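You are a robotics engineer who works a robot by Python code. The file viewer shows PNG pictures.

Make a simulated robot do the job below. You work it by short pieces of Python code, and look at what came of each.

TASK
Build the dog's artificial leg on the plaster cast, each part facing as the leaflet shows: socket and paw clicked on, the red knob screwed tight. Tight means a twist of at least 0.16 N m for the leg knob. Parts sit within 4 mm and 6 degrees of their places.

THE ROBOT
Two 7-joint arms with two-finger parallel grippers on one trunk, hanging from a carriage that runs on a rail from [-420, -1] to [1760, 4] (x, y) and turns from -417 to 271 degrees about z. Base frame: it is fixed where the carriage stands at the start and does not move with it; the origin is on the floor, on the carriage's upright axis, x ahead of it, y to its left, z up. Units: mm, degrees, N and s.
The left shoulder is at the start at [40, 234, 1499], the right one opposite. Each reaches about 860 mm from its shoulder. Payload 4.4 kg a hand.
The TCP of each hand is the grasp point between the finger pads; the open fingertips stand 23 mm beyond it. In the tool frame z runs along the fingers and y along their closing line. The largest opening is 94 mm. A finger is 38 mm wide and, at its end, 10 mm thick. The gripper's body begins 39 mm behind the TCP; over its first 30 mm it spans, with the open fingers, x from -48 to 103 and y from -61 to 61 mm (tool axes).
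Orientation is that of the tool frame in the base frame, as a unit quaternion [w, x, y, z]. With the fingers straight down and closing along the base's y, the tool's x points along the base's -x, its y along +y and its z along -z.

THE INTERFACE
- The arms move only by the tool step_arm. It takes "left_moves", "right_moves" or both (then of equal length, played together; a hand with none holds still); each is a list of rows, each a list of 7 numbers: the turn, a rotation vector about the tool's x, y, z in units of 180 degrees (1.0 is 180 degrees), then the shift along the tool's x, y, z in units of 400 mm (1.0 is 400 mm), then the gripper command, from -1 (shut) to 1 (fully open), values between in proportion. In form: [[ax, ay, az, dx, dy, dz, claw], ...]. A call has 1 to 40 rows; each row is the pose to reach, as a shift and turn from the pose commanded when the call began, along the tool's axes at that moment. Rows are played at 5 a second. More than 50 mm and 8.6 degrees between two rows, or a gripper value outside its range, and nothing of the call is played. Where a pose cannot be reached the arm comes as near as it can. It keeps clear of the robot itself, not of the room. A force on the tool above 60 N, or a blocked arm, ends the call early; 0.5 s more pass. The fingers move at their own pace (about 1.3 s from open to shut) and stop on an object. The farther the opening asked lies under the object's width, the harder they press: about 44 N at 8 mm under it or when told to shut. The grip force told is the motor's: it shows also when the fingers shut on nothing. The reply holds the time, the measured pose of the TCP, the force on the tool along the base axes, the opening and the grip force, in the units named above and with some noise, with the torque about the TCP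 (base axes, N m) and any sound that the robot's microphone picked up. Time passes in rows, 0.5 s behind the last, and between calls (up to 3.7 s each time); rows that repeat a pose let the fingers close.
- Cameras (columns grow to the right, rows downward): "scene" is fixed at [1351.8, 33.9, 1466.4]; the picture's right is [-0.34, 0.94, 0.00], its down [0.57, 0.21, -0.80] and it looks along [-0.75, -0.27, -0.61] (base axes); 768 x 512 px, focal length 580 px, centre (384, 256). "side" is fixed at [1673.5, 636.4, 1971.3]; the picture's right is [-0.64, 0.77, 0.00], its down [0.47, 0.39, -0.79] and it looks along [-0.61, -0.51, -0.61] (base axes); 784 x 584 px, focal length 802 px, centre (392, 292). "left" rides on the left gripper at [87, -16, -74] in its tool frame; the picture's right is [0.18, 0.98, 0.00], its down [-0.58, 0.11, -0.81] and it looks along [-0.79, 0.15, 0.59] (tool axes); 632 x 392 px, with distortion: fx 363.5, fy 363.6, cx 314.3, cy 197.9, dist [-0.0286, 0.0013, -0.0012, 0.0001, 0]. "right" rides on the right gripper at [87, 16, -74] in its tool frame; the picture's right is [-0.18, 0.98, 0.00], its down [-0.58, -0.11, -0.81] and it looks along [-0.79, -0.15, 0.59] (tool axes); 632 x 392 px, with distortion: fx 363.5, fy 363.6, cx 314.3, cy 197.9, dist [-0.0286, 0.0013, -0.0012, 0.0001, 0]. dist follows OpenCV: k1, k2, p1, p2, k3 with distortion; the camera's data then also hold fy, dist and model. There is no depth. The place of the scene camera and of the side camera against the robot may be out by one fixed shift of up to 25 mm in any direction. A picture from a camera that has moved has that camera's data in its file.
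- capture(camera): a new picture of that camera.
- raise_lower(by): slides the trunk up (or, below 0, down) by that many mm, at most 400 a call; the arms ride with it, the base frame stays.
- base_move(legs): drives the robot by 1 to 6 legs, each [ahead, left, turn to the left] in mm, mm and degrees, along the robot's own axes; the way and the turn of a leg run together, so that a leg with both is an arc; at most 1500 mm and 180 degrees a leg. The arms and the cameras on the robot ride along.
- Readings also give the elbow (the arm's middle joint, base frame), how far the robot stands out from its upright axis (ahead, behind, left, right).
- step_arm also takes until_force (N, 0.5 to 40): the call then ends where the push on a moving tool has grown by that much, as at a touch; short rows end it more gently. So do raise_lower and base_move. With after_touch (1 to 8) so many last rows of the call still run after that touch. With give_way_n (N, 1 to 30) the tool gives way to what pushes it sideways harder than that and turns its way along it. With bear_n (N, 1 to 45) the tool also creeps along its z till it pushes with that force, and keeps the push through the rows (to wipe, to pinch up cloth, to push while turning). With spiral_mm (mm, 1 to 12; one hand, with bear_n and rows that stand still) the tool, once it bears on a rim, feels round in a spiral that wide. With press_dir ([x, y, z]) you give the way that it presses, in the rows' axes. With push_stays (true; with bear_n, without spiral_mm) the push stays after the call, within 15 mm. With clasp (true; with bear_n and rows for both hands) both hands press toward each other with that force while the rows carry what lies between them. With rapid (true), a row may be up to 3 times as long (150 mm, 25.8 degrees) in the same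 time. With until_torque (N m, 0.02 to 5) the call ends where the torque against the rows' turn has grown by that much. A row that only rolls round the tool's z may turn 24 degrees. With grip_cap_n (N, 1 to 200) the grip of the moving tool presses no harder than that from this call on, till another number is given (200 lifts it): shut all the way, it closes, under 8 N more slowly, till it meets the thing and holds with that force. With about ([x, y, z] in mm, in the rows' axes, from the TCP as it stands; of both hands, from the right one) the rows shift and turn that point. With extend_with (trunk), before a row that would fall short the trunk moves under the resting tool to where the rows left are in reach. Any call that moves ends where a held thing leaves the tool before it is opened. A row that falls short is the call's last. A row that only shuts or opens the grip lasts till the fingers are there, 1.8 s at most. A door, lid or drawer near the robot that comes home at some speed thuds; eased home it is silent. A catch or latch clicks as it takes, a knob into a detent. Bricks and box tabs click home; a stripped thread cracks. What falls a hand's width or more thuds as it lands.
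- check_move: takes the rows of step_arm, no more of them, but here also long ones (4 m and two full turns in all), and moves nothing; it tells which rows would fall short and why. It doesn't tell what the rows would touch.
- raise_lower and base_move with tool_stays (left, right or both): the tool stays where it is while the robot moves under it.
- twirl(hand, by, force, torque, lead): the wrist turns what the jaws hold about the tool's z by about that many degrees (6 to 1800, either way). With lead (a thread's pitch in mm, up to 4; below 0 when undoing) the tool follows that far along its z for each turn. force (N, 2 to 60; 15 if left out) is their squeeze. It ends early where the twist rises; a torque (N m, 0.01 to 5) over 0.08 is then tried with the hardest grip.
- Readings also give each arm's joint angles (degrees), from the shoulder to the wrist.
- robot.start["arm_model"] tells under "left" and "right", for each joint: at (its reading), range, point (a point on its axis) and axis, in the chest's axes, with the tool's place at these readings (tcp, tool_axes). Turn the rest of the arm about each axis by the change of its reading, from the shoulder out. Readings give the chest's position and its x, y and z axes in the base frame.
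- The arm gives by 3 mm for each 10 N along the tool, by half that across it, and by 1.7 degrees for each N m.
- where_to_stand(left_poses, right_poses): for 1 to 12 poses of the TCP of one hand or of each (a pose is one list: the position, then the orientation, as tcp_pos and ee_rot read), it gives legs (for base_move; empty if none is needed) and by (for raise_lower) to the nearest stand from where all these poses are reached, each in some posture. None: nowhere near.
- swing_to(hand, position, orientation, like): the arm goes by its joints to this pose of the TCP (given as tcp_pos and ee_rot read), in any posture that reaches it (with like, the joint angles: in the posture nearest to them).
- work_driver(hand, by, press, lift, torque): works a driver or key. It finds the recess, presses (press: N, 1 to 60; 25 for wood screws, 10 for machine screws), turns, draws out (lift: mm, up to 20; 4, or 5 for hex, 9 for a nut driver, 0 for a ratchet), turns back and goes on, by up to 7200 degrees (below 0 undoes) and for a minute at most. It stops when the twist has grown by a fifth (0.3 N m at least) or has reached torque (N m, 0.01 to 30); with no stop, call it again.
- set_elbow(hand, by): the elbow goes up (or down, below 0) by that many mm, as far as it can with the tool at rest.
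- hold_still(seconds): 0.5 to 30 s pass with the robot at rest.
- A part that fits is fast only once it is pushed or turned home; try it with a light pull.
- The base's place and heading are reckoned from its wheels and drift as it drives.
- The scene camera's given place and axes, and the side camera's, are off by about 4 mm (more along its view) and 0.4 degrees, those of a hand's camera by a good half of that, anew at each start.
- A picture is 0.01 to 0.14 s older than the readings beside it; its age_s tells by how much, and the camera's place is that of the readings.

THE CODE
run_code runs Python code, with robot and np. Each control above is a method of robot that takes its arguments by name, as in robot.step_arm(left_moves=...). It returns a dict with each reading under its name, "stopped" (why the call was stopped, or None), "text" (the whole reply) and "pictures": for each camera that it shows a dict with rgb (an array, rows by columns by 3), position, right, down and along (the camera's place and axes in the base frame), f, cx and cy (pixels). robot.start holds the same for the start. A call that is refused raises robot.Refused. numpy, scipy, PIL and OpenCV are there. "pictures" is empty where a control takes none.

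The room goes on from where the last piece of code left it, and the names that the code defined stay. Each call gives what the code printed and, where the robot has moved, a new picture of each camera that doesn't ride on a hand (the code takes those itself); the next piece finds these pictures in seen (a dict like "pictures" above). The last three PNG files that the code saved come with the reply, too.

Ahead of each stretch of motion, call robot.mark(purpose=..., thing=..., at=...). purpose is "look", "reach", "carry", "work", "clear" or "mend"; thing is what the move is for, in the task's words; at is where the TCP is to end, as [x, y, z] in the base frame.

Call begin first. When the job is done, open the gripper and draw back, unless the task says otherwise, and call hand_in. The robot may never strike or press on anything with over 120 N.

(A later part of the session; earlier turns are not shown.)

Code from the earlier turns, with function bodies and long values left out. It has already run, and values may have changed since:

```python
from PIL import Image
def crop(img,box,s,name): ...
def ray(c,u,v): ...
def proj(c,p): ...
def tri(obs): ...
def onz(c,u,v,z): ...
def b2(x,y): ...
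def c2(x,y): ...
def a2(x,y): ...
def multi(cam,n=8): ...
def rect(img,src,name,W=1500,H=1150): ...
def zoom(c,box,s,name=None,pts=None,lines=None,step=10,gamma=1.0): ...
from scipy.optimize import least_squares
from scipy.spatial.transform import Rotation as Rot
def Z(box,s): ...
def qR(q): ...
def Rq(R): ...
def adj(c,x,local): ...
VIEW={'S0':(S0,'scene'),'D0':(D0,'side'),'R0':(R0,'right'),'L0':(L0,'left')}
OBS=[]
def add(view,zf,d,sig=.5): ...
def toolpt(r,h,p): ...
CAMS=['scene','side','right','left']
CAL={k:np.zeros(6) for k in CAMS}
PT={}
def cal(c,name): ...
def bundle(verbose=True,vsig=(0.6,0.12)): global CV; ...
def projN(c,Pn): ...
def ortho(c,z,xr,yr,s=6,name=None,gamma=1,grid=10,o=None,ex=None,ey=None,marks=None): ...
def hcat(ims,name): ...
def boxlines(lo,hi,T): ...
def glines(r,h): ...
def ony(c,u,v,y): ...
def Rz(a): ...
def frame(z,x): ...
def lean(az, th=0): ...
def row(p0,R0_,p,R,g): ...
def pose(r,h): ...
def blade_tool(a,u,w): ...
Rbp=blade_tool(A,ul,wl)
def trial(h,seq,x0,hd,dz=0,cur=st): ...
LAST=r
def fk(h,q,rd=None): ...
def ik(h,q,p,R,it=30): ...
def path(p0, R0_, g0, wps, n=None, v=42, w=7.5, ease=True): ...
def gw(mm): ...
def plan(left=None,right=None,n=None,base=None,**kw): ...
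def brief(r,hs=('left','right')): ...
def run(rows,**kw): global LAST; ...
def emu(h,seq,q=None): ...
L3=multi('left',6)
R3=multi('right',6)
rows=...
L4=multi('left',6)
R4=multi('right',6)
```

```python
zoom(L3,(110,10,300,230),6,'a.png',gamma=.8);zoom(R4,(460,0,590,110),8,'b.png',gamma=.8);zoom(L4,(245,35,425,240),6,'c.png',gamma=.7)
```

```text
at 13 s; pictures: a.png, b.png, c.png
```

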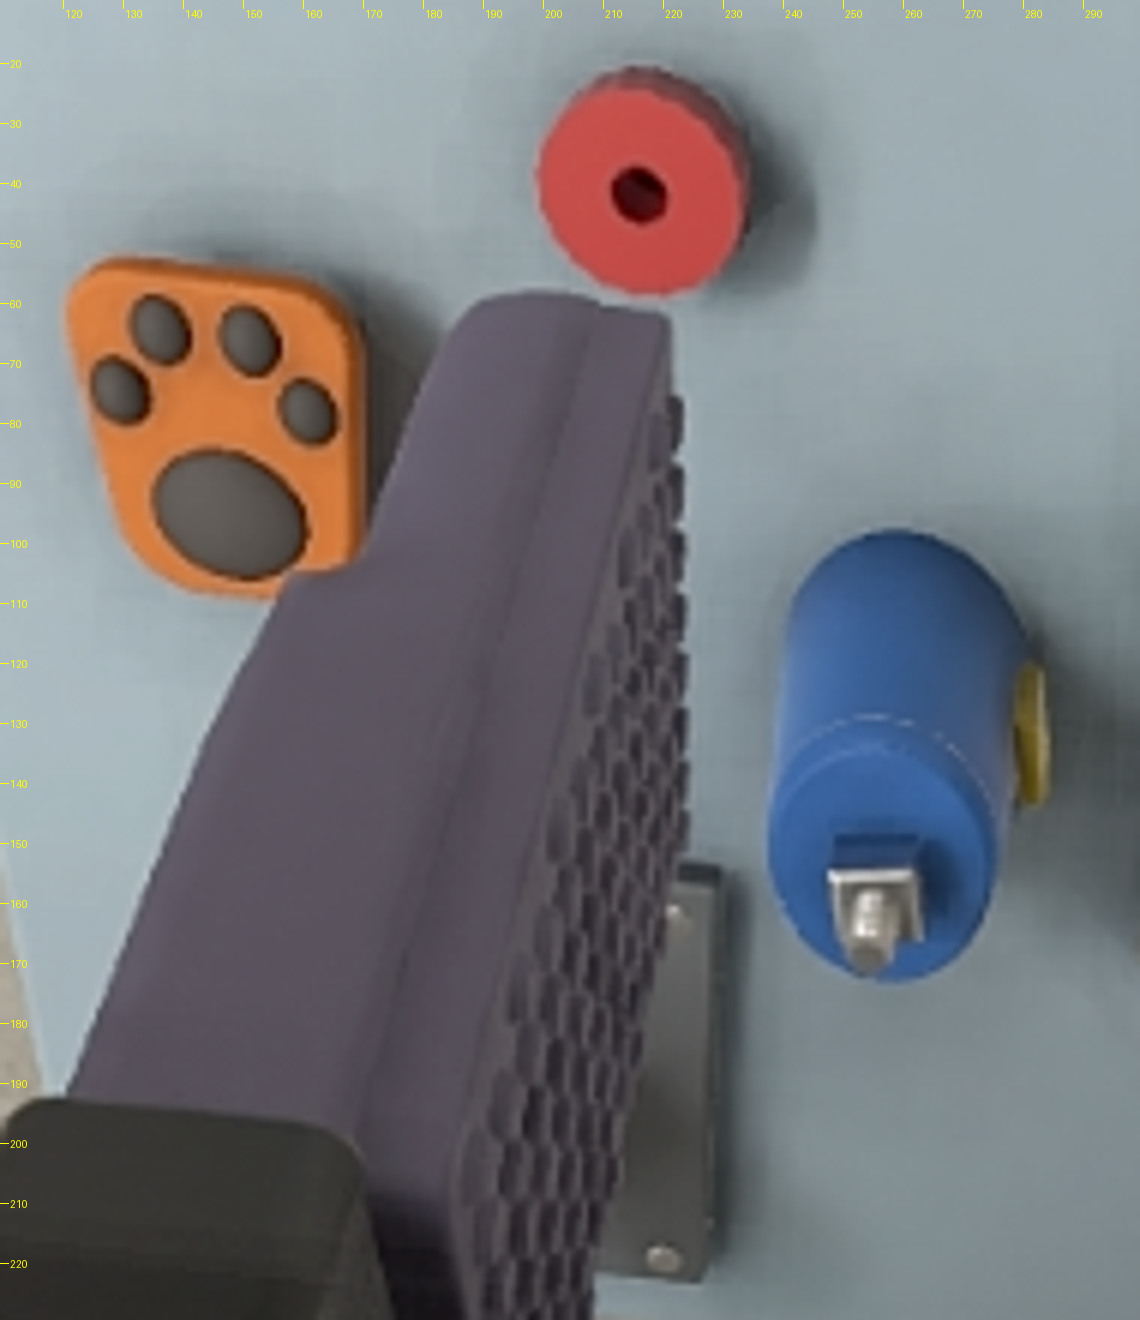

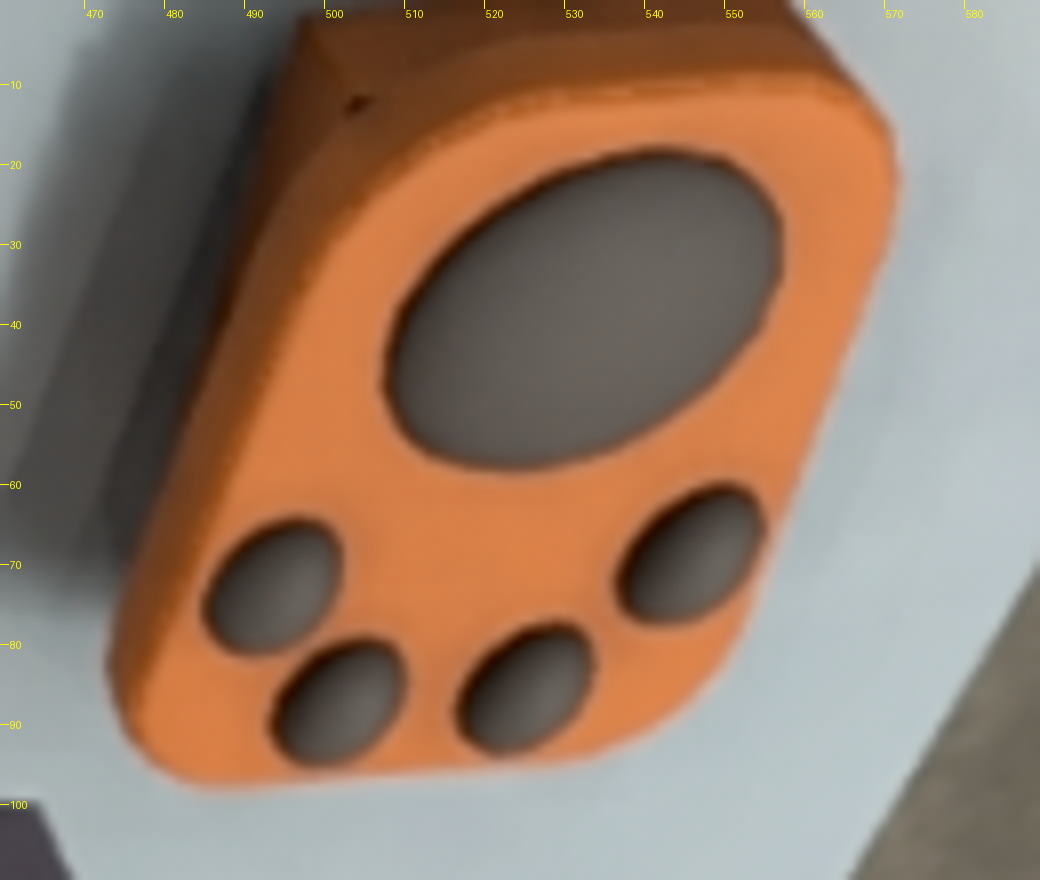

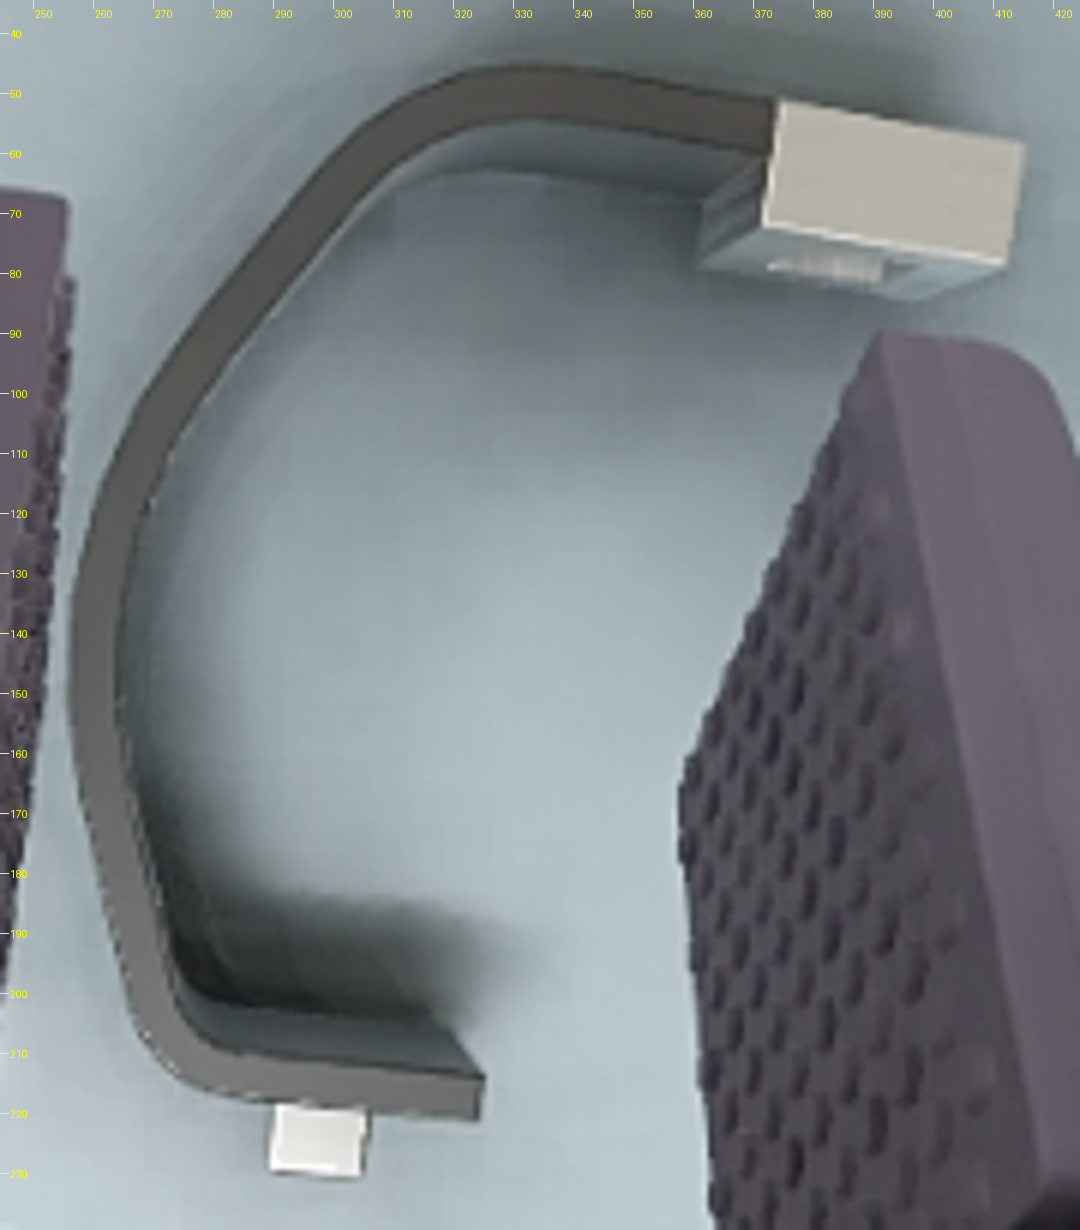

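```python
def multi(cam,n=6):
    L=[robot.capture(camera=cam)['pictures'][cam] for i in range(n)]
    c=dict(L[-1]); c['rgb']=np.clip(np.mean([l['rgb'].astype(float) for l in L],0)+.5,0,255).astype(np.uint8)
    for k in('position','right','down','along'): c[k]=np.mean([l[k] for l in L],0)
    c['sd']=np.std([l['position'] for l in L],0); return c
o1,o2=L4,R4
L4=multi('left',8);R4=multi('right',8);print(L4['sd'],R4['sd'],L4['position']-o1['position'],R4['position']-o2['position'],np.abs(L4['rgb'].astype(int)-o1['rgb']).mean())
VIEW.update({'L3':(L3,'left'),'R3':(R3,'right'),'L4':(L4,'left'),'R4':(R4,'right')})
add('R4',Z((270,75),7),{'stud':(355,1086),'knob':(884,365),'b_mxmy':(262,905),'b_mxpy':(424,884),'b_pxpy':(441,980),'bb_mxmy':(259,803),'bb_mxpy':(419,789),'blk_far_bot':(518,1035),'blk_far_top':(624,1022)})
add('R4',Z((460,0),8),{'pad':(583,310),'t1':(272,587),'t2':(337,703),'t3':(525,689),'t4':(690,555)})
add('L4',Z((470,25),5),{'stud':(745,183),'knob':(203,627),'b_pxmy':(596,139),'b_pxpy':(568,250),'b_mxpy':(664,279),'bb_pxpy':(501,265),'bb_pxmy':(529,158),'pad':(397,1116),'t1':(327,1008),'t2':(254,1040),'t3':(228,1120),'t4':(268,1177),'scr_pxpy':(694,1235),'lab_pxmy':(781,1195),'lab_pxpy':(748,1279)})
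add('L4',Z((245,35),6),{'blk_far_bot':(1026,143),'blk_far_top':(1006,266),'blk_near_top':(762,225),'blk_near_bot':(778,98),'blk_near_top_low':(694,267),'tip_out':(480,1121),'tip_in':(486,1075),'peg_near_top':(269,1170),'peg_far_top':(363,1177)})
add('R3',Z((345,0),6),{'stud':(308,1015),'b_mxmy':(307,900),'b_mxpy':(365,943),'b_pxmy':(234,943),'bb_mxmy':(299,852),'scr_pxmy':(326,265),'pl_pxmy':(299,329),'casttop':(588,208),'pad':(1013,434),'t2':(1016,592),'t3':(1108,548),'t4':(1147,476)})
add('L3',Z((110,10),6),{'stud':(869,958),'knob':(639,194),'b_pxpy':(830,873),'b_pxmy':(916,872),'b_mxmy':(924,941),'bb_pxpy':(834,835),'bb_pxmy':(915,835),'pad':(230,514),'t1':(308,412),'t2':(250,342),'t3':(161,330),'t4':(120,391),'scr_mxmy':(662,1258),'pl_mxmy':(703,1283),'pl_pxmy':(722,882)})
OBS=[o for o in OBS if not(o[0] in('S0','D0') and o[1].startswith(('blk_far','blk_near_bot')))]
KNOWN=[]
LOOSE={'R0','L0'}
def bundle(verbose=True,vsig=(0.6,0.12)):
    cnt={}
    for o in OBS: cnt.setdefault(o[1],[]).append(o)
    names=[k for k in cnt if len(cnt[k])>1]
    hv=[v for v in VIEW if VIEW[v][1] in('right','left')]
    p0=[tri([(cal(*VIEW[o[0]]),o[2],o[3]) for o in cnt[k]])[0] for k in names]
    x0=np.concatenate([CAL[k] for k in CAMS]+[np.zeros(3)]+[np.zeros(6*len(hv))]+p0); n0=27+6*len(hv)
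    byv={v:[(names.index(o[1]),o[2],o[3],o[4]) for o in OBS if o[0]==v and o[1] in names] for v in VIEW}
    byv={v:np.array(a) for v,a in byv.items() if a}
    def cams(x):
        C={}
        for v,(c,n) in VIEW.items():
            C[v]=adj(c,x[6*CAMS.index(n):6*CAMS.index(n)+6],n in('right','left'))
            if v in hv: i=27+6*hv.index(v); C[v]=adj(C[v],x[i:i+6],False)
        return C
    def f(x,show=False):
        C=cams(x);r=[];X=x[n0:].reshape(-1,3)
        for v,a in byv.items():
            e=projN(C[v],X[a[:,0].astype(int)])-a[:,1:3]; r+=list((e/a[:,3:4]).ravel())
            if show:
                for ai,ei in zip(a,e):
                    if np.abs(ei/ai[3]).max()>2: print('  res',v,names[int(ai[0])],ei)
        for j in (0,1): r+=list((x[6*j:6*j+3]-x[24:27])/4)+list(x[6*j+3:6*j+6]/.4)
        r+=list(x[24:27]/15)
        for j in (2,3): r+=list(x[6*j:6*j+3]/1.5)+list(x[6*j+3:6*j+6]/.2)
        for j,v in enumerate(hv):
            s=((5,5,.8),.4) if v in LOOSE else vsig
            r+=list(x[27+6*j:30+6*j]/s[0])+list(x[30+6*j:33+6*j]/s[1])
        return np.array(r)
    s=least_squares(f,x0,loss='soft_l1',f_scale=2);x=s.x
    for j,k in enumerate(CAMS): CAL[k]=x[6*j:6*j+6]
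    for i,k in enumerate(names): PT[k]=x[n0+3*i:n0+3*i+3]
    global CV; CV=cams(x)
    if verbose:
        f(x,True); print('cost',s.cost,len(s.fun))
        for k in CAMS: print(k,np.round(CAL[k],2).tolist())
        for j,v in enumerate(hv): print(v,np.round(x[27+6*j:33+6*j],2).tolist())
        for k in names: print(k,PT[k])
bundle()
```

```text
[0. 0. 0.] [0. 0. 0.] [-0.  0.  0.] [0. 0. 0.] 1.1909323064668906
  res S0 scr_pxmy [-2.1  0.1]
  res S0 scr_pxpy [1.2 0.4]
  res S0 pl_pxmy [-4.   2.8]
  res S0 knob [3.8 0.1]
  res S0 pad [ 1.5 -0.4]
  res S0 t1 [ 2.5 -0.2]
  res S0 t2 [ 1.3 -0. ]
  res S0 stud [-6.3  7. ]
  res S0 lab_pxmy [ 1. -0.]
  res S0 lab_pxpy [1. 1.]
  res S0 blk_near_top [-1.  -0.5]
  res S0 blk_near_top_low [-4.5 -0.3]
  res S0 peg_far_top [-1.1  0.2]
  res D0 casttop [1.2 0.1]
  res D0 scr_pxmy [-2.4 -1.1]
  res D0 pl_pxmy [-4.2  0.6]
  res D0 knob [ 1.3 -1.2]
  res D0 t3 [-1.9 -1.2]
  res D0 t4 [-2.3 -1.1]
  res D0 stud [-6.4  2. ]
  res D0 lab_pxpy [0.2 1.3]
  res D0 blk_near_top [3.9 0.1]
  res D0 blk_near_top_low [ 1.6 -0.1]
  res D0 tip_out [ 1.3 -0.1]
  res D0 tip_in [ 1.4 -0. ]
  res R0 casttop [ 0.2 -1.3]
  res R0 scr_pxmy [0.4 1.4]
  res R0 scr_pxpy [ 1.1 -0.1]
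  res R0 scr_mxmy [-2.2  0. ]
  res R0 pl_pxmy [-0.4  1.3]
  res R0 pl_mxmy [-2.4  0. ]
  res R0 knob [ 1.1 -5.9]
  res R0 t1 [ 0.4 -2.6]
  res R0 t2 [-0.2 -1.4]
  res R0 t4 [-1.2  1. ]
  res R0 lab_pxmy [1.3 0.6]
  res L0 t1 [-0.7  1.1]
  res L3 knob [ 2.5 14.1]
  res L3 b_pxpy [ 12.  -41.5]
  res L3 b_pxmy [ 22.7 -24.3]
  res L3 b_mxmy [-6.1 -0.5]
  res L3 bb_pxpy [43.4 -1.3]
  res L3 bb_pxmy [41.9 -1.3]
  res L3 pad [-3.7  3.9]
  res L3 t1 [-1.2  6.3]
  res L3 t2 [0.3 2.9]
  res L3 scr_mxmy [-1.1 -0.2]
  res L3 pl_mxmy [-1.3 -0.2]
  res L3 pl_pxmy [-2.1  9.4]
  res R3 b_mxmy [-4.1  9.8]
  res R3 b_mxpy [3.4 2.3]
  res R3 bb_mxmy [-0.1 12.2]
  res R3 scr_pxmy [ 0.2 -2.2]
  res R3 pad [ 1.9 -2. ]
  res R3 t2 [-0.3 -4.6]
  res R3 t4 [-0.1  1. ]
  res L4 stud [56.8  7.7]
  res L4 knob [-18.9   0.1]
  res L4 b_pxmy [1.3 0.7]
  res L4 b_pxpy [ 1.5 -0.3]
  res L4 bb_pxpy [0.8 1.1]
  res L4 bb_pxmy [0.9 1.1]
  res L4 t1 [-5.1 -1. ]
  res L4 t2 [-5.  -0.6]
  res L4 t3 [-2.1  0.2]
  res L4 scr_pxpy [ 0.5 -2.8]
  res L4 lab_pxmy [ 0.1 -5.3]
  res L4 lab_pxpy [ 0.8 -4.1]
  res L4 blk_far_bot [-0.1  2.9]
  res R4 knob [ 0.2 15.2]
  res R4 blk_far_bot [-1.4  1.2]
  res R4 pad [-1.   0.4]
  res R4 t2 [1.1 1.8]
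  res R4 t3 [1.1 0.3]
  res R4 t4 [-0.3 -1.7]
cost 2761.160275143536 335
scene [-37.62, -36.48, 24.91, -2.06, 0.32, 1.12]
side [-56.13, -51.49, 7.94, -0.95, -0.28, 0.1]
right [-2.51, -1.06, -1.08, -6.59, 0.35, 0.4]
left [9.91, 31.3, 0.56, 6.46, 0.56, 0.01]
R0 [-8.2, -4.63, 0.01, 2.27, 0.03, -0.93]
L0 [16.95, -9.67, 0.26, -5.11, -1.96, -0.12]
L3 [0.38, -0.19, 0.05, -0.01, -0.06, -4.84]
R3 [-0.13, 0.75, 4.92, -0.03, 1.0, -0.08]
L4 [-0.56, 0.49, -0.18, 3.85, 1.64, 5.51]
R4 [0.28, -0.87, -30.86, -0.38, -0.14, 15.79]
casttop [ 601.2 -236.7  924.9]
scr_pxmy [ 654.6 -274.6  844.2]
scr_pxpy [ 651.8 -190.9  840.8]
scr_mxpy [ 559.2 -193.4  835. ]
pl_pxmy [ 667.6 -284.   839.8]
pl_pxpy [ 659.8 -183.4  839.4]
knob [ 785.7 -262.1  851.9]
pad [ 730.  -198.4  858. ]
t1 [ 747.3 -211.9  856.3]
t2 [ 760.2 -204.6  858.1]
t3 [ 761.5 -192.1  859.9]
t4 [ 751.4 -185.   859.8]
stud [ 718.1 -316.3  923.4]
lab_pxmy [ 635.8 -202.3  841. ]
lab_pxpy [ 637.1 -186.4  839.1]
lab_mxpy [ 573.9 -188.9  836.3]
lab_mxmy [ 573.5 -205.   836.4]
pl_mxpy [ 549.  -186.8  833.7]
scr_mxmy [ 577.  -280.5  820.9]
pl_mxmy [ 569.5 -289.4  817.1]
blk_near_top [ 877.6 -313.9  813.7]
blk_near_top_low [ 877.6 -320.6  778.5]
tip_out [ 900.4 -187.   844.9]
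tip_in [ 900.5 -192.6  843.6]
peg_near_top [ 921.7 -176.2  832.8]
peg_far_top [ 910.4 -177.4  832.9]
b_mxmy [ 715.7 -318.1  913. ]
b_mxpy [ 744.4 -310.5  899. ]
b_pxpy [ 758.7 -311.   898.9]
bb_mxmy [ 723.8 -317.5  901.9]
blk_far_bot [ 859.5 -308.8  859.5]
blk_far_top [ 860.3 -295.5  860.7]
b_pxmy [ 743.4 -335.7  885.6]
bb_pxpy [ 701.5 -349.5  826.8]
bb_pxmy [ 710.7 -361.4  839.6]
at 13 s; pictures: none, as the robot has not moved
```

```python
for v in('L3','R3','L4','R4'):
    c=VIEW[v][0];print(v,c['position'],np.round(c['right'],3).tolist(),np.round(c['down'],3).tolist(),np.round(c['along'],3).tolist())
print(toolpt(LAST,'left',(87,-16,-74)),toolpt(LAST,'right',(87,16,-74)))
for k in('stud','knob','pad','t1','t4','b_mxmy','b_pxpy'):
    O=[o for o in OBS if o[1]==k and o[0] in('L3','R3','L4','R4')]
    print(k,[o[0] for o in O],*tri([(VIEW[o[0]][0],o[2],o[3]) for o in O]))
```

```text
L3 [ 895.9 -312.5 1183.9] [0.179, -0.983, 0.05] [-0.772, -0.109, 0.626] [-0.609, -0.151, -0.778]
R3 [ 447.7 -224.2 1105.2] [0.579, 0.815, 0.003] [0.481, -0.345, 0.806] [0.658, -0.466, -0.591]
L4 [ 969.9 -213.  1088.8] [-0.952, -0.276, 0.135] [-0.254, 0.954, 0.16] [-0.173, 0.118, -0.978]
R4 [ 600.8 -304.2 1008.8] [0.064, 0.998, -0.005] [0.594, -0.034, 0.804] [0.802, -0.054, -0.595]
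[ 968.3 -212.9 1087.7] [ 599.4 -304.2 1008.5]
stud ['R4', 'L4', 'R3', 'L3'] [ 732.7 -314.6  893.5] [29.4, 37.5, 28.3, 32.1]
knob ['R4', 'L4', 'L3'] [ 780.6 -258.   817.1] [1.8, 2.9, 3.7]
pad ['R4', 'L4', 'R3', 'L3'] [ 715.9 -189.6  818.5] [1.2, 3.6, 1.3, 4.0]
t1 ['R4', 'L4', 'L3'] [ 737.5 -204.7  820.4] [1.9, 3.0, 3.7]
t4 ['R4', 'L4', 'R3', 'L3'] [ 735.8 -173.8  818.8] [1.1, 3.3, 1.3, 3.6]
b_mxmy ['R4', 'R3', 'L3'] [ 701.6 -310.   900.7] [29.4, 30.4, 4.5]
b_pxpy ['R4', 'L4', 'L3'] [ 757.7 -304.5  899.1] [3.8, 37.4, 37.3]
at 13 s; pictures: none, as the robot has not moved
```

```python
OBS=[(o[0],o[1]+'2',*o[2:]) if o[0] in('L4','R4') and o[1].startswith(('stud','b_','bb_')) else o for o in OBS]
CAL={k:np.zeros(6) for k in CAMS}
bundle()
```

```text
res L3 b_pxmy [3.2 0.4]
  res L3 b_mxmy [-11.9  -0.4]
  res R3 b_mxmy [-2.   0.3]
  res R3 b_pxmy [ 2.1 -0.4]
cost 81.12335391478771 315
scene [-6.81, -7.51, -3.98, -0.19, 0.03, -0.01]
side [-4.9, -4.9, -2.88, 0.22, 0.12, 0.02]
right [1.92, 1.51, 0.54, -0.16, 0.03, 0.13]
left [0.43, 1.15, 1.79, -0.18, -0.12, -0.12]
R0 [-1.76, 0.27, 0.1, -0.06, -0.03, 0.04]
L0 [-0.88, 1.84, 0.01, -0.04, 0.01, 0.07]
L3 [-0.16, -0.17, 0.12, -0.08, 0.03, 0.01]
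R3 [0.14, -0.24, 0.07, -0.06, -0.03, 0.02]
L4 [0.07, 0.01, -0.25, 0.02, -0.08, -0.06]
R4 [-0.0, 0.39, -0.0, 0.01, 0.04, 0.02]
casttop [ 589.8 -228.1  901.3]
scr_pxmy [ 637.2 -264.6  811.8]
scr_pxpy [ 636.8 -182.1  811.6]
scr_mxpy [ 545.  -181.9  811.3]
pl_pxmy [ 646.2 -272.9  809.2]
pl_pxpy [ 645.2 -173.4  809.6]
knob [ 780.4 -256.7  818.9]
pad [ 716.6 -189.5  821.9]
t1 [ 737.5 -204.   822.4]
t2 [ 748.3 -195.6  822.3]
t3 [ 747.8 -181.5  822.3]
t4 [ 736.4 -173.8  822.3]
stud [ 692.8 -306.2  895.5]
lab_pxmy [ 621.  -193.6  811.4]
lab_pxpy [ 621.1 -177.   811.5]
lab_mxpy [ 559.7 -177.5  811.8]
lab_mxmy [ 559.1 -193.9  811.6]
pl_mxpy [ 535.6 -174.5  809.8]
scr_mxmy [ 544.8 -264.6  811.7]
pl_mxmy [ 536.2 -273.2  809.4]
blk_near_top [ 910.3 -275.9  829.8]
blk_near_top_low [ 910.7 -275.4  800.7]
tip_out [ 912.2 -165.   830.6]
tip_in [ 913.  -170.6  830.1]
peg_near_top [ 934.3 -150.8  821.8]
peg_far_top [ 922.5 -152.6  821.1]
stud2 [ 787.3 -310.6  896.8]
b_mxpy2 [ 779.3 -304.2  881.6]
b_pxpy2 [ 793.9 -303.1  881.8]
blk_far_bot [ 883.  -294.   831.4]
blk_far_top [ 880.9 -280.2  831.3]
b_mxmy [ 685.6 -302.8  880.3]
b_pxmy [ 695.9 -315.1  873.8]
at 13 s; pictures: none, as the robot has not moved
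```

```python
OBS=[o for o in OBS if o[1] not in('b_mxmy','b_pxmy','b_mxpy','bb_mxmy','b_pxpy','bb_pxpy','bb_pxmy')]
bundle(False)
for k in('casttop','stud2','knob','pad','b_mxpy2','b_pxpy2'): print(k,PT[k])
def ell(c,a,b,yaw): return [np.array(c[:2])+Rz(yaw)[:2,:2]@(a*np.cos(t),b*np.sin(t)) for t in np.linspace(0,6.29,60)]
def sq(c,a,b,yaw): return [np.array(c[:2])+Rz(yaw)[:2,:2]@p for p in[(a,b),(-a,b),(-a,-b),(a,-b),(a,b)]]
c=PT['stud2'];yw=6
hcat([ortho(CV[v],881.5,(767,807),(-331,-291),16,marks=[sq(c,7,7,yw)]) for v in('L4','R4')],'a.png')
hcat([ortho(CV[v],801.5,(747,827),(-351,-271),8,marks=[ell(c,29.5,23.5,yw)]) for v in('L4','R4')],'b.png')
hcat([ortho(CV[v],868.5,(757,817),(-341,-281),11,marks=[ell(c,22,17,yw),sq(c,7,7,yw)]) for v in('L4','R4')],'c.png')
```

```text
casttop [ 589.8 -228.2  901.3]
stud2 [ 787.3 -310.7  896.8]
knob [ 780.4 -256.7  818.9]
pad [ 716.6 -189.5  821.9]
b_mxpy2 [ 779.3 -304.2  881.7]
b_pxpy2 [ 793.9 -303.1  881.8]
at 13 s; pictures: a.png, b.png, c.png
```

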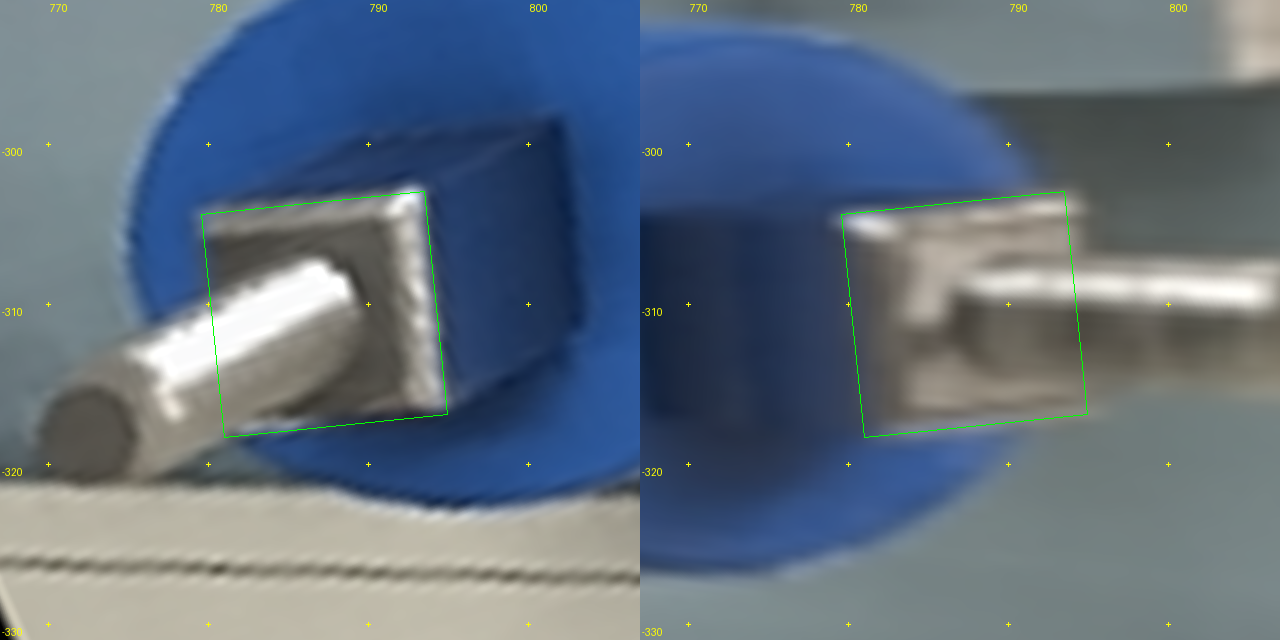

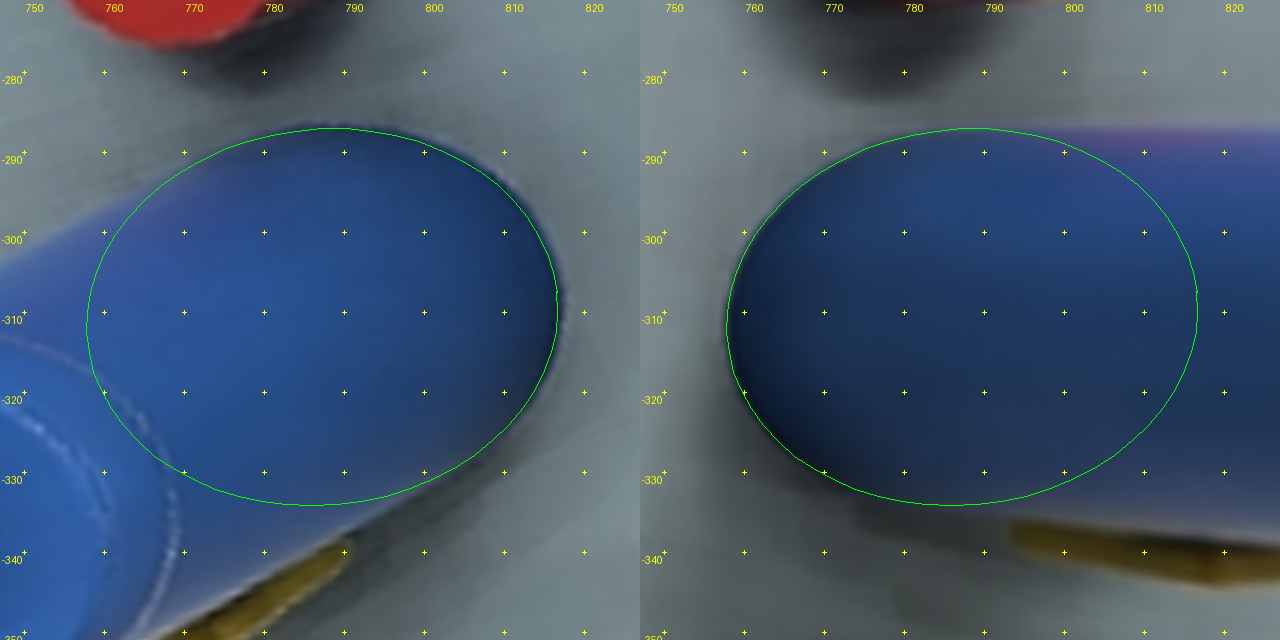

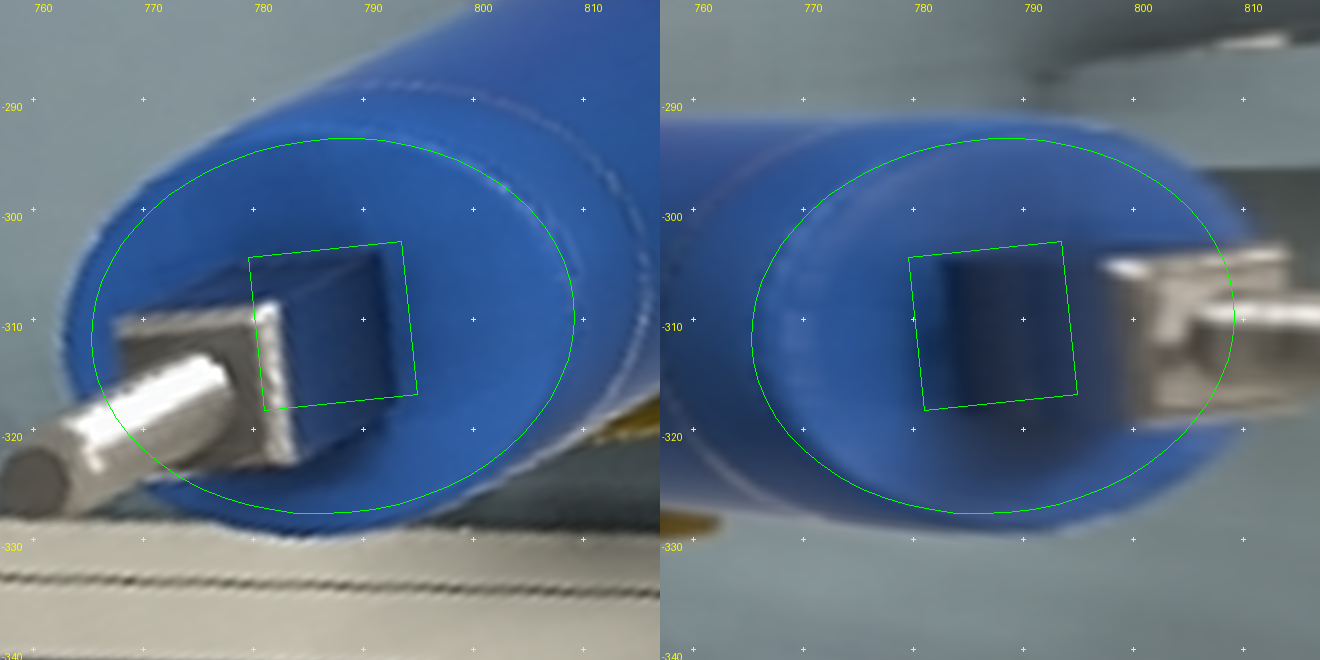

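```python
robot.mark(purpose='reach',thing='socket',at=[787,-311,864])
rows,PP=plan(right=[((765,-310.7,915),lean(185),gw(62)),((787.3,-310.7,882),lean(185),gw(60))],v=30)
print(len(rows['right_moves']),robot.check_move(**rows)['text'])
r=run(rows)
R5=multi('right',4);L5=multi('left',4)
def sock_lines(c,yaw,z0):
    L=[[np.r_[p,z0] for p in ell(c,30,24,yaw)],[np.r_[p,z0+69] for p in ell(c,21.5,17.3,yaw)],[np.r_[p,z0+80] for p in sq(c,7,7,yaw)],[np.r_[p,z0+95.3] for p in ell(c,3,3,0)]]
    return L
hcat([zoom(cal(R5,'right'),(200,0,460,270),3,lines=sock_lines(PT['stud2'],5,801.5)),zoom(cal(L5,'left'),(440,0,632,200),4,lines=sock_lines(PT['stud2'],5,801.5))],'a.png')
```

```text
6 every row is in reach
t 14.7 stopped: None
right [789.5, -305.1, 882.9] z [0.002, -0.002, -1.0] x [-0.996, -0.088, -0.002] F [0.7, -0.6, 0.6] T [0.03, 0.0, 0.02] w 60.5 g 0.2 q [25.3, -10.1, -80.5, 56.1, 24.5, -71.8, -23.7] elb [504.8, -197.4, 1171.7]
  > right joints allow a turn about the tool's z of: [0.0, -170.0]
at 15 s; pictures: scene, side, a.png
```

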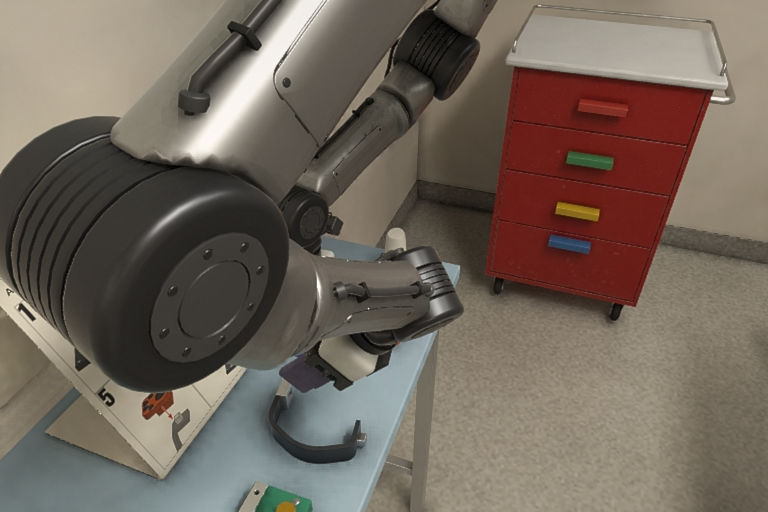

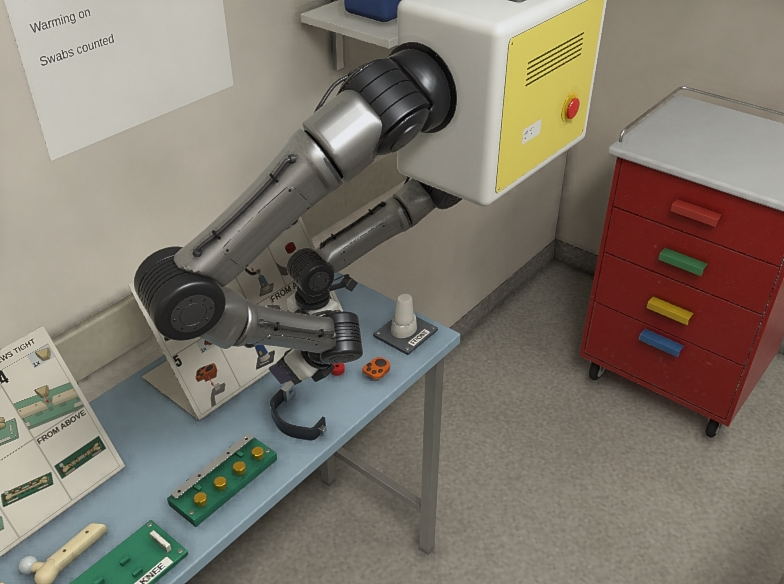

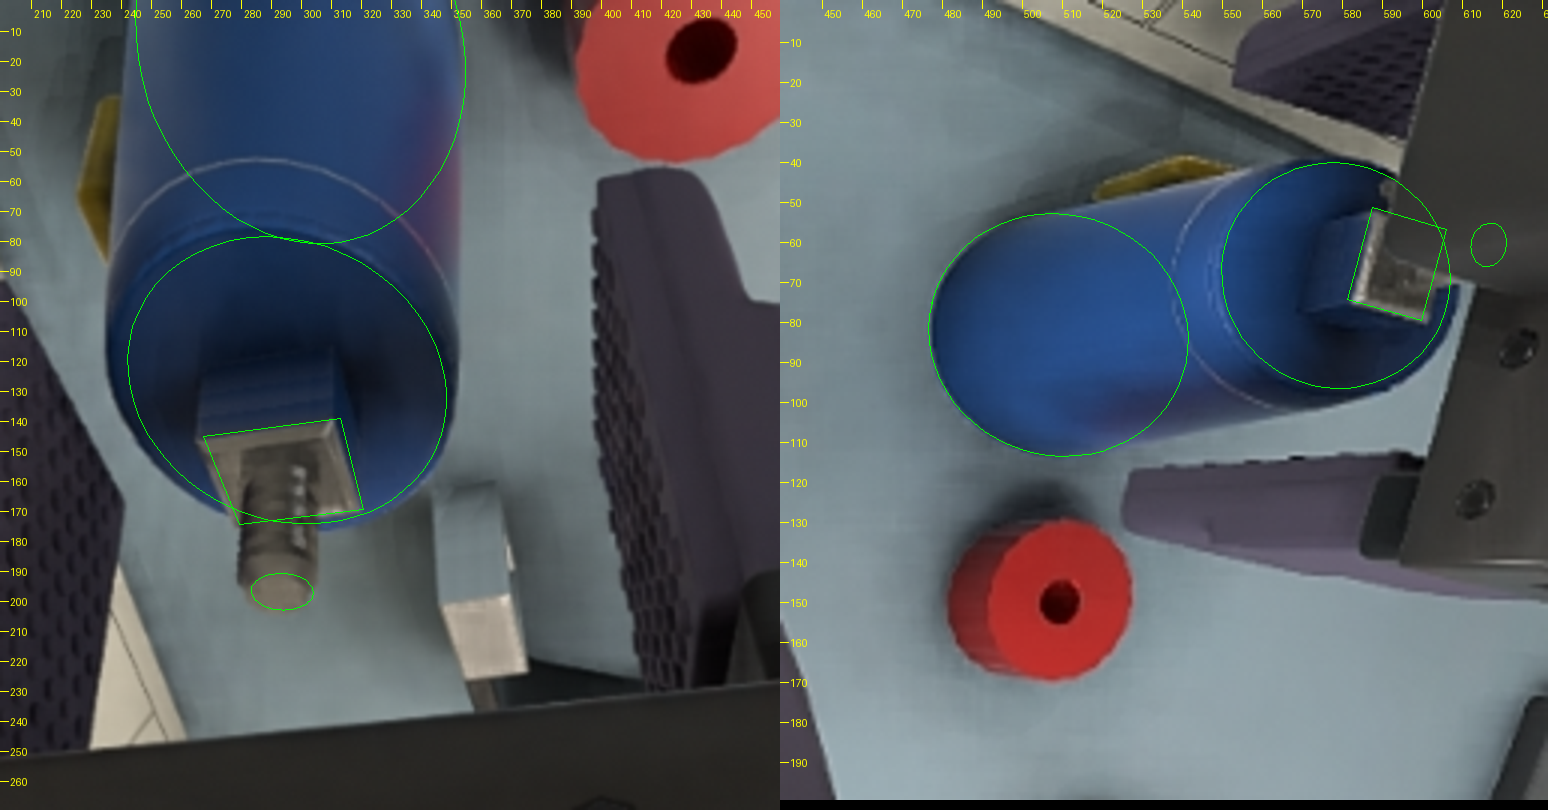

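```python
def chain(cmd,meas,tgt):
    Q=cmd[1]@meas[1].T; return cmd[0]+Q@(np.array(tgt[0],float)-meas[0]),Q@tgt[1]
m0=(np.array([377.0,-264.4,1113.9]),qR([0.0,0.709,0.705,0.001]))
m1=(np.array([518.9,-274.7,1031.5]),frame([0.001,0.004,-1.0],[-0.907,0.422,0.001]))
m2=(np.array([687.3,-309.8,934.0]),frame([-0.006,-0.004,-1.0],[-0.993,-0.122,0.006]))
c=chain(m0,m0,((520,-275,1030),lean(155)));c=chain(c,m1,((688,-306,935),lean(187)));c=chain(c,m2,((787.3,-310.7,882),lean(185)))
CMD={'right':c};print(c[0],np.round(c[1],3))
m0=(np.array([701.0,-444.5,1171.6]),qR([-0.001,0.709,0.705,0.0]));m1=(np.array([830.9,-329.2,1089.6]),frame([0.262,0.0,-0.965],[0.965,0.0,0.262]))
c=chain(m0,m0,((830,-330,1090),lean(0,-15)));c=chain(c,m1,((950,-205,975),Rbp));CMD['left']=c;print(c[0],np.round(c[1],3))
print('left now',LAST['left_tcp_pos'])
def go(left=None,right=None,n=None,hold=0,v=42,w=7.5,ease=True,check=True,**kw):
    rows,PP=plan(left,right,n=n,base=CMD,v=v,w=w,ease=ease)
    for k in rows: rows[k]+=[rows[k][-1]]*hold
    if check:
        t=robot.check_move(**rows)['text']
        if 'every row is in reach' not in t: print('NOT RUN',t); return None
    r=run(rows,**kw)
    for h in PP:
        CMD[h]=PP[h][-1][:2] if not r['stopped'] and not kw.get('bear_n') and not kw.get('give_way_n') else pose(r,h)
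        p,R=pose(r,h);print('  n',len(PP[h]),'err',p-PP[h][-1][0],np.round(np.degrees(Rot.from_matrix(R@PP[h][-1][1].T).as_rotvec()),2).tolist())
    return r
r=go(right=[((787.0,-311.0,864),lean(185),gw(52))],n=3,hold=1)
R6=multi('right',4)
zoom(cal(R6,'right'),(150,0,500,270),3,'a.png',lines=sock_lines(PT['stud2'],5,801.5))
```

```text
[ 789.2 -307.8  882. ] [[-1.  -0.1  0. ]
 [-0.1  1.  -0. ]
 [-0.  -0.  -1. ]]
[ 948.7 -205.8  975. ] [[ 0.1 -1.   0.1]
 [-0.7 -0.1 -0.7]
 [ 0.7  0.  -0.7]]
left now [950.2, -206.2, 974.0]
t 16.4 stopped: None
right [785.6, -310.5, 866.2] z [-0.004, -0.004, -1.0] x [-0.996, -0.088, 0.004] F [-0.4, -0.6, 0.4] T [0.01, 0.0, 0.0] w 55.2 g 0.0 q [26.9, -11.5, -84.0, 50.2, 27.7, -67.4, -23.5] elb [513.1, -206.3, 1178.5]
  > right joints allow a turn about the tool's z of: [0.0, -170.0]
  n 3 err [-1.4  0.5  2.2] [-0.24, 0.22, 0.04]
at 16 s; pictures: scene, side, a.png
```

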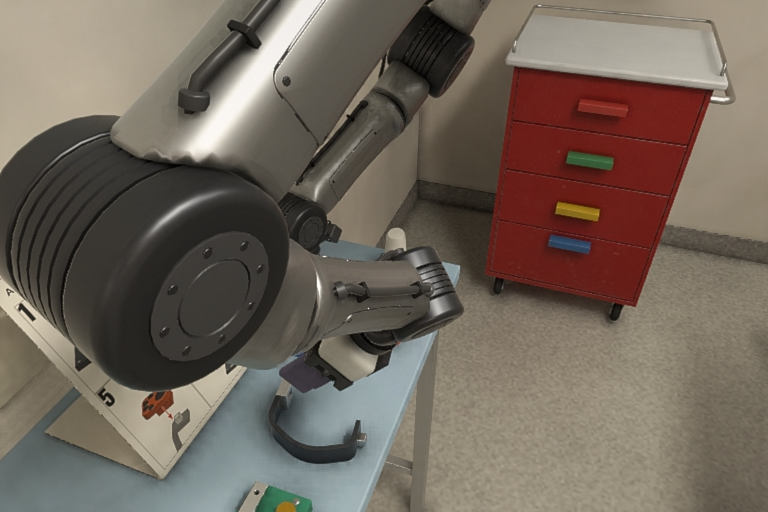

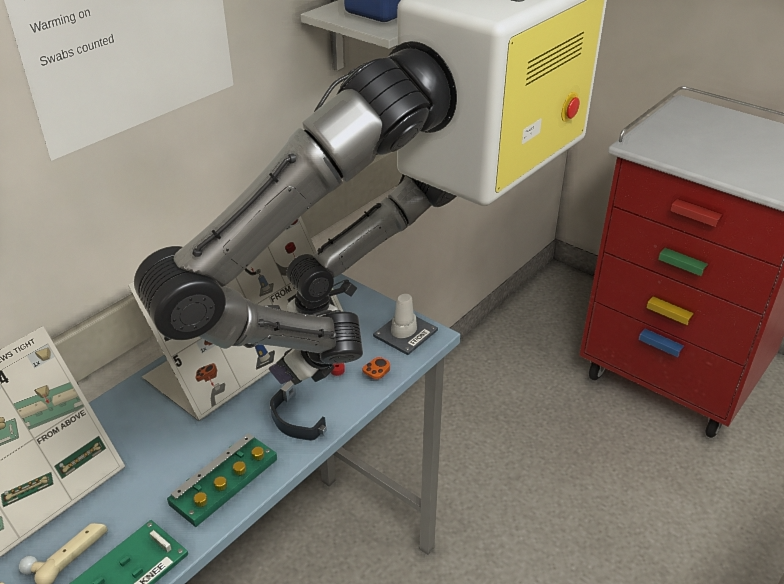

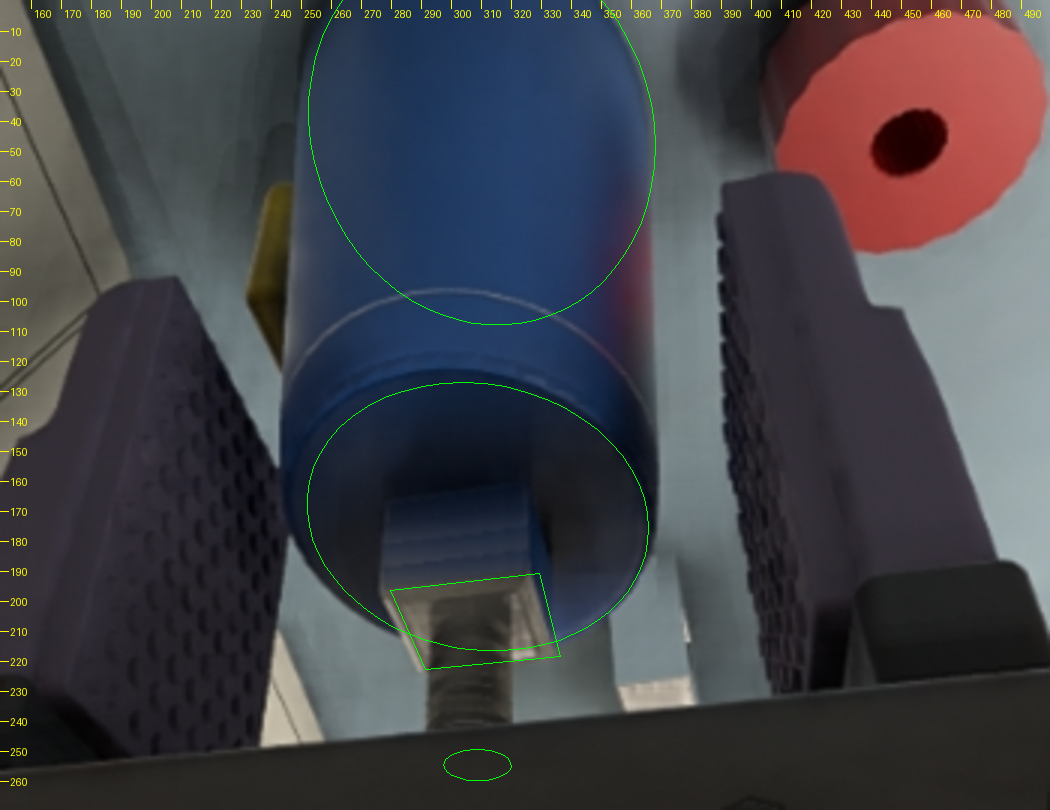

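```python
r=go(right=[((787.5,-311.6,863),lean(185),-1)],n=1,hold=5)
R7=multi('right',4);L7=multi('left',4)
hcat([zoom(cal(R7,'right'),(180,0,460,270),3,lines=sock_lines(PT['stud2'],5,801.5)),zoom(cal(L7,'left'),(440,0,632,200),4,lines=sock_lines(PT['stud2'],5,801.5))],'a.png')
```

```text
t 17.7 stopped: None
right [786.7, -311.3, 864.1] z [-0.004, -0.004, -1.0] x [-0.996, -0.088, 0.004] F [-0.6, 0.1, 3.5] T [-0.04, 0.03, -0.02] w 40.5 g 44.6 q [27.8, -11.7, -85.7, 49.5, 29.2, -66.5, -22.8] elb [519.0, -209.1, 1179.4]
  > left_mean force: [-0.26, -0.01, -0.01]
  > right_mean force: [-0.95, 0.39, 2.64]
  > right joints allow a turn about the tool's z of: [0.0, -160.0]
  n 1 err [-0.8  0.3  1.1] [-0.24, 0.22, 0.04]
at 18 s; pictures: scene, side, a.png
```

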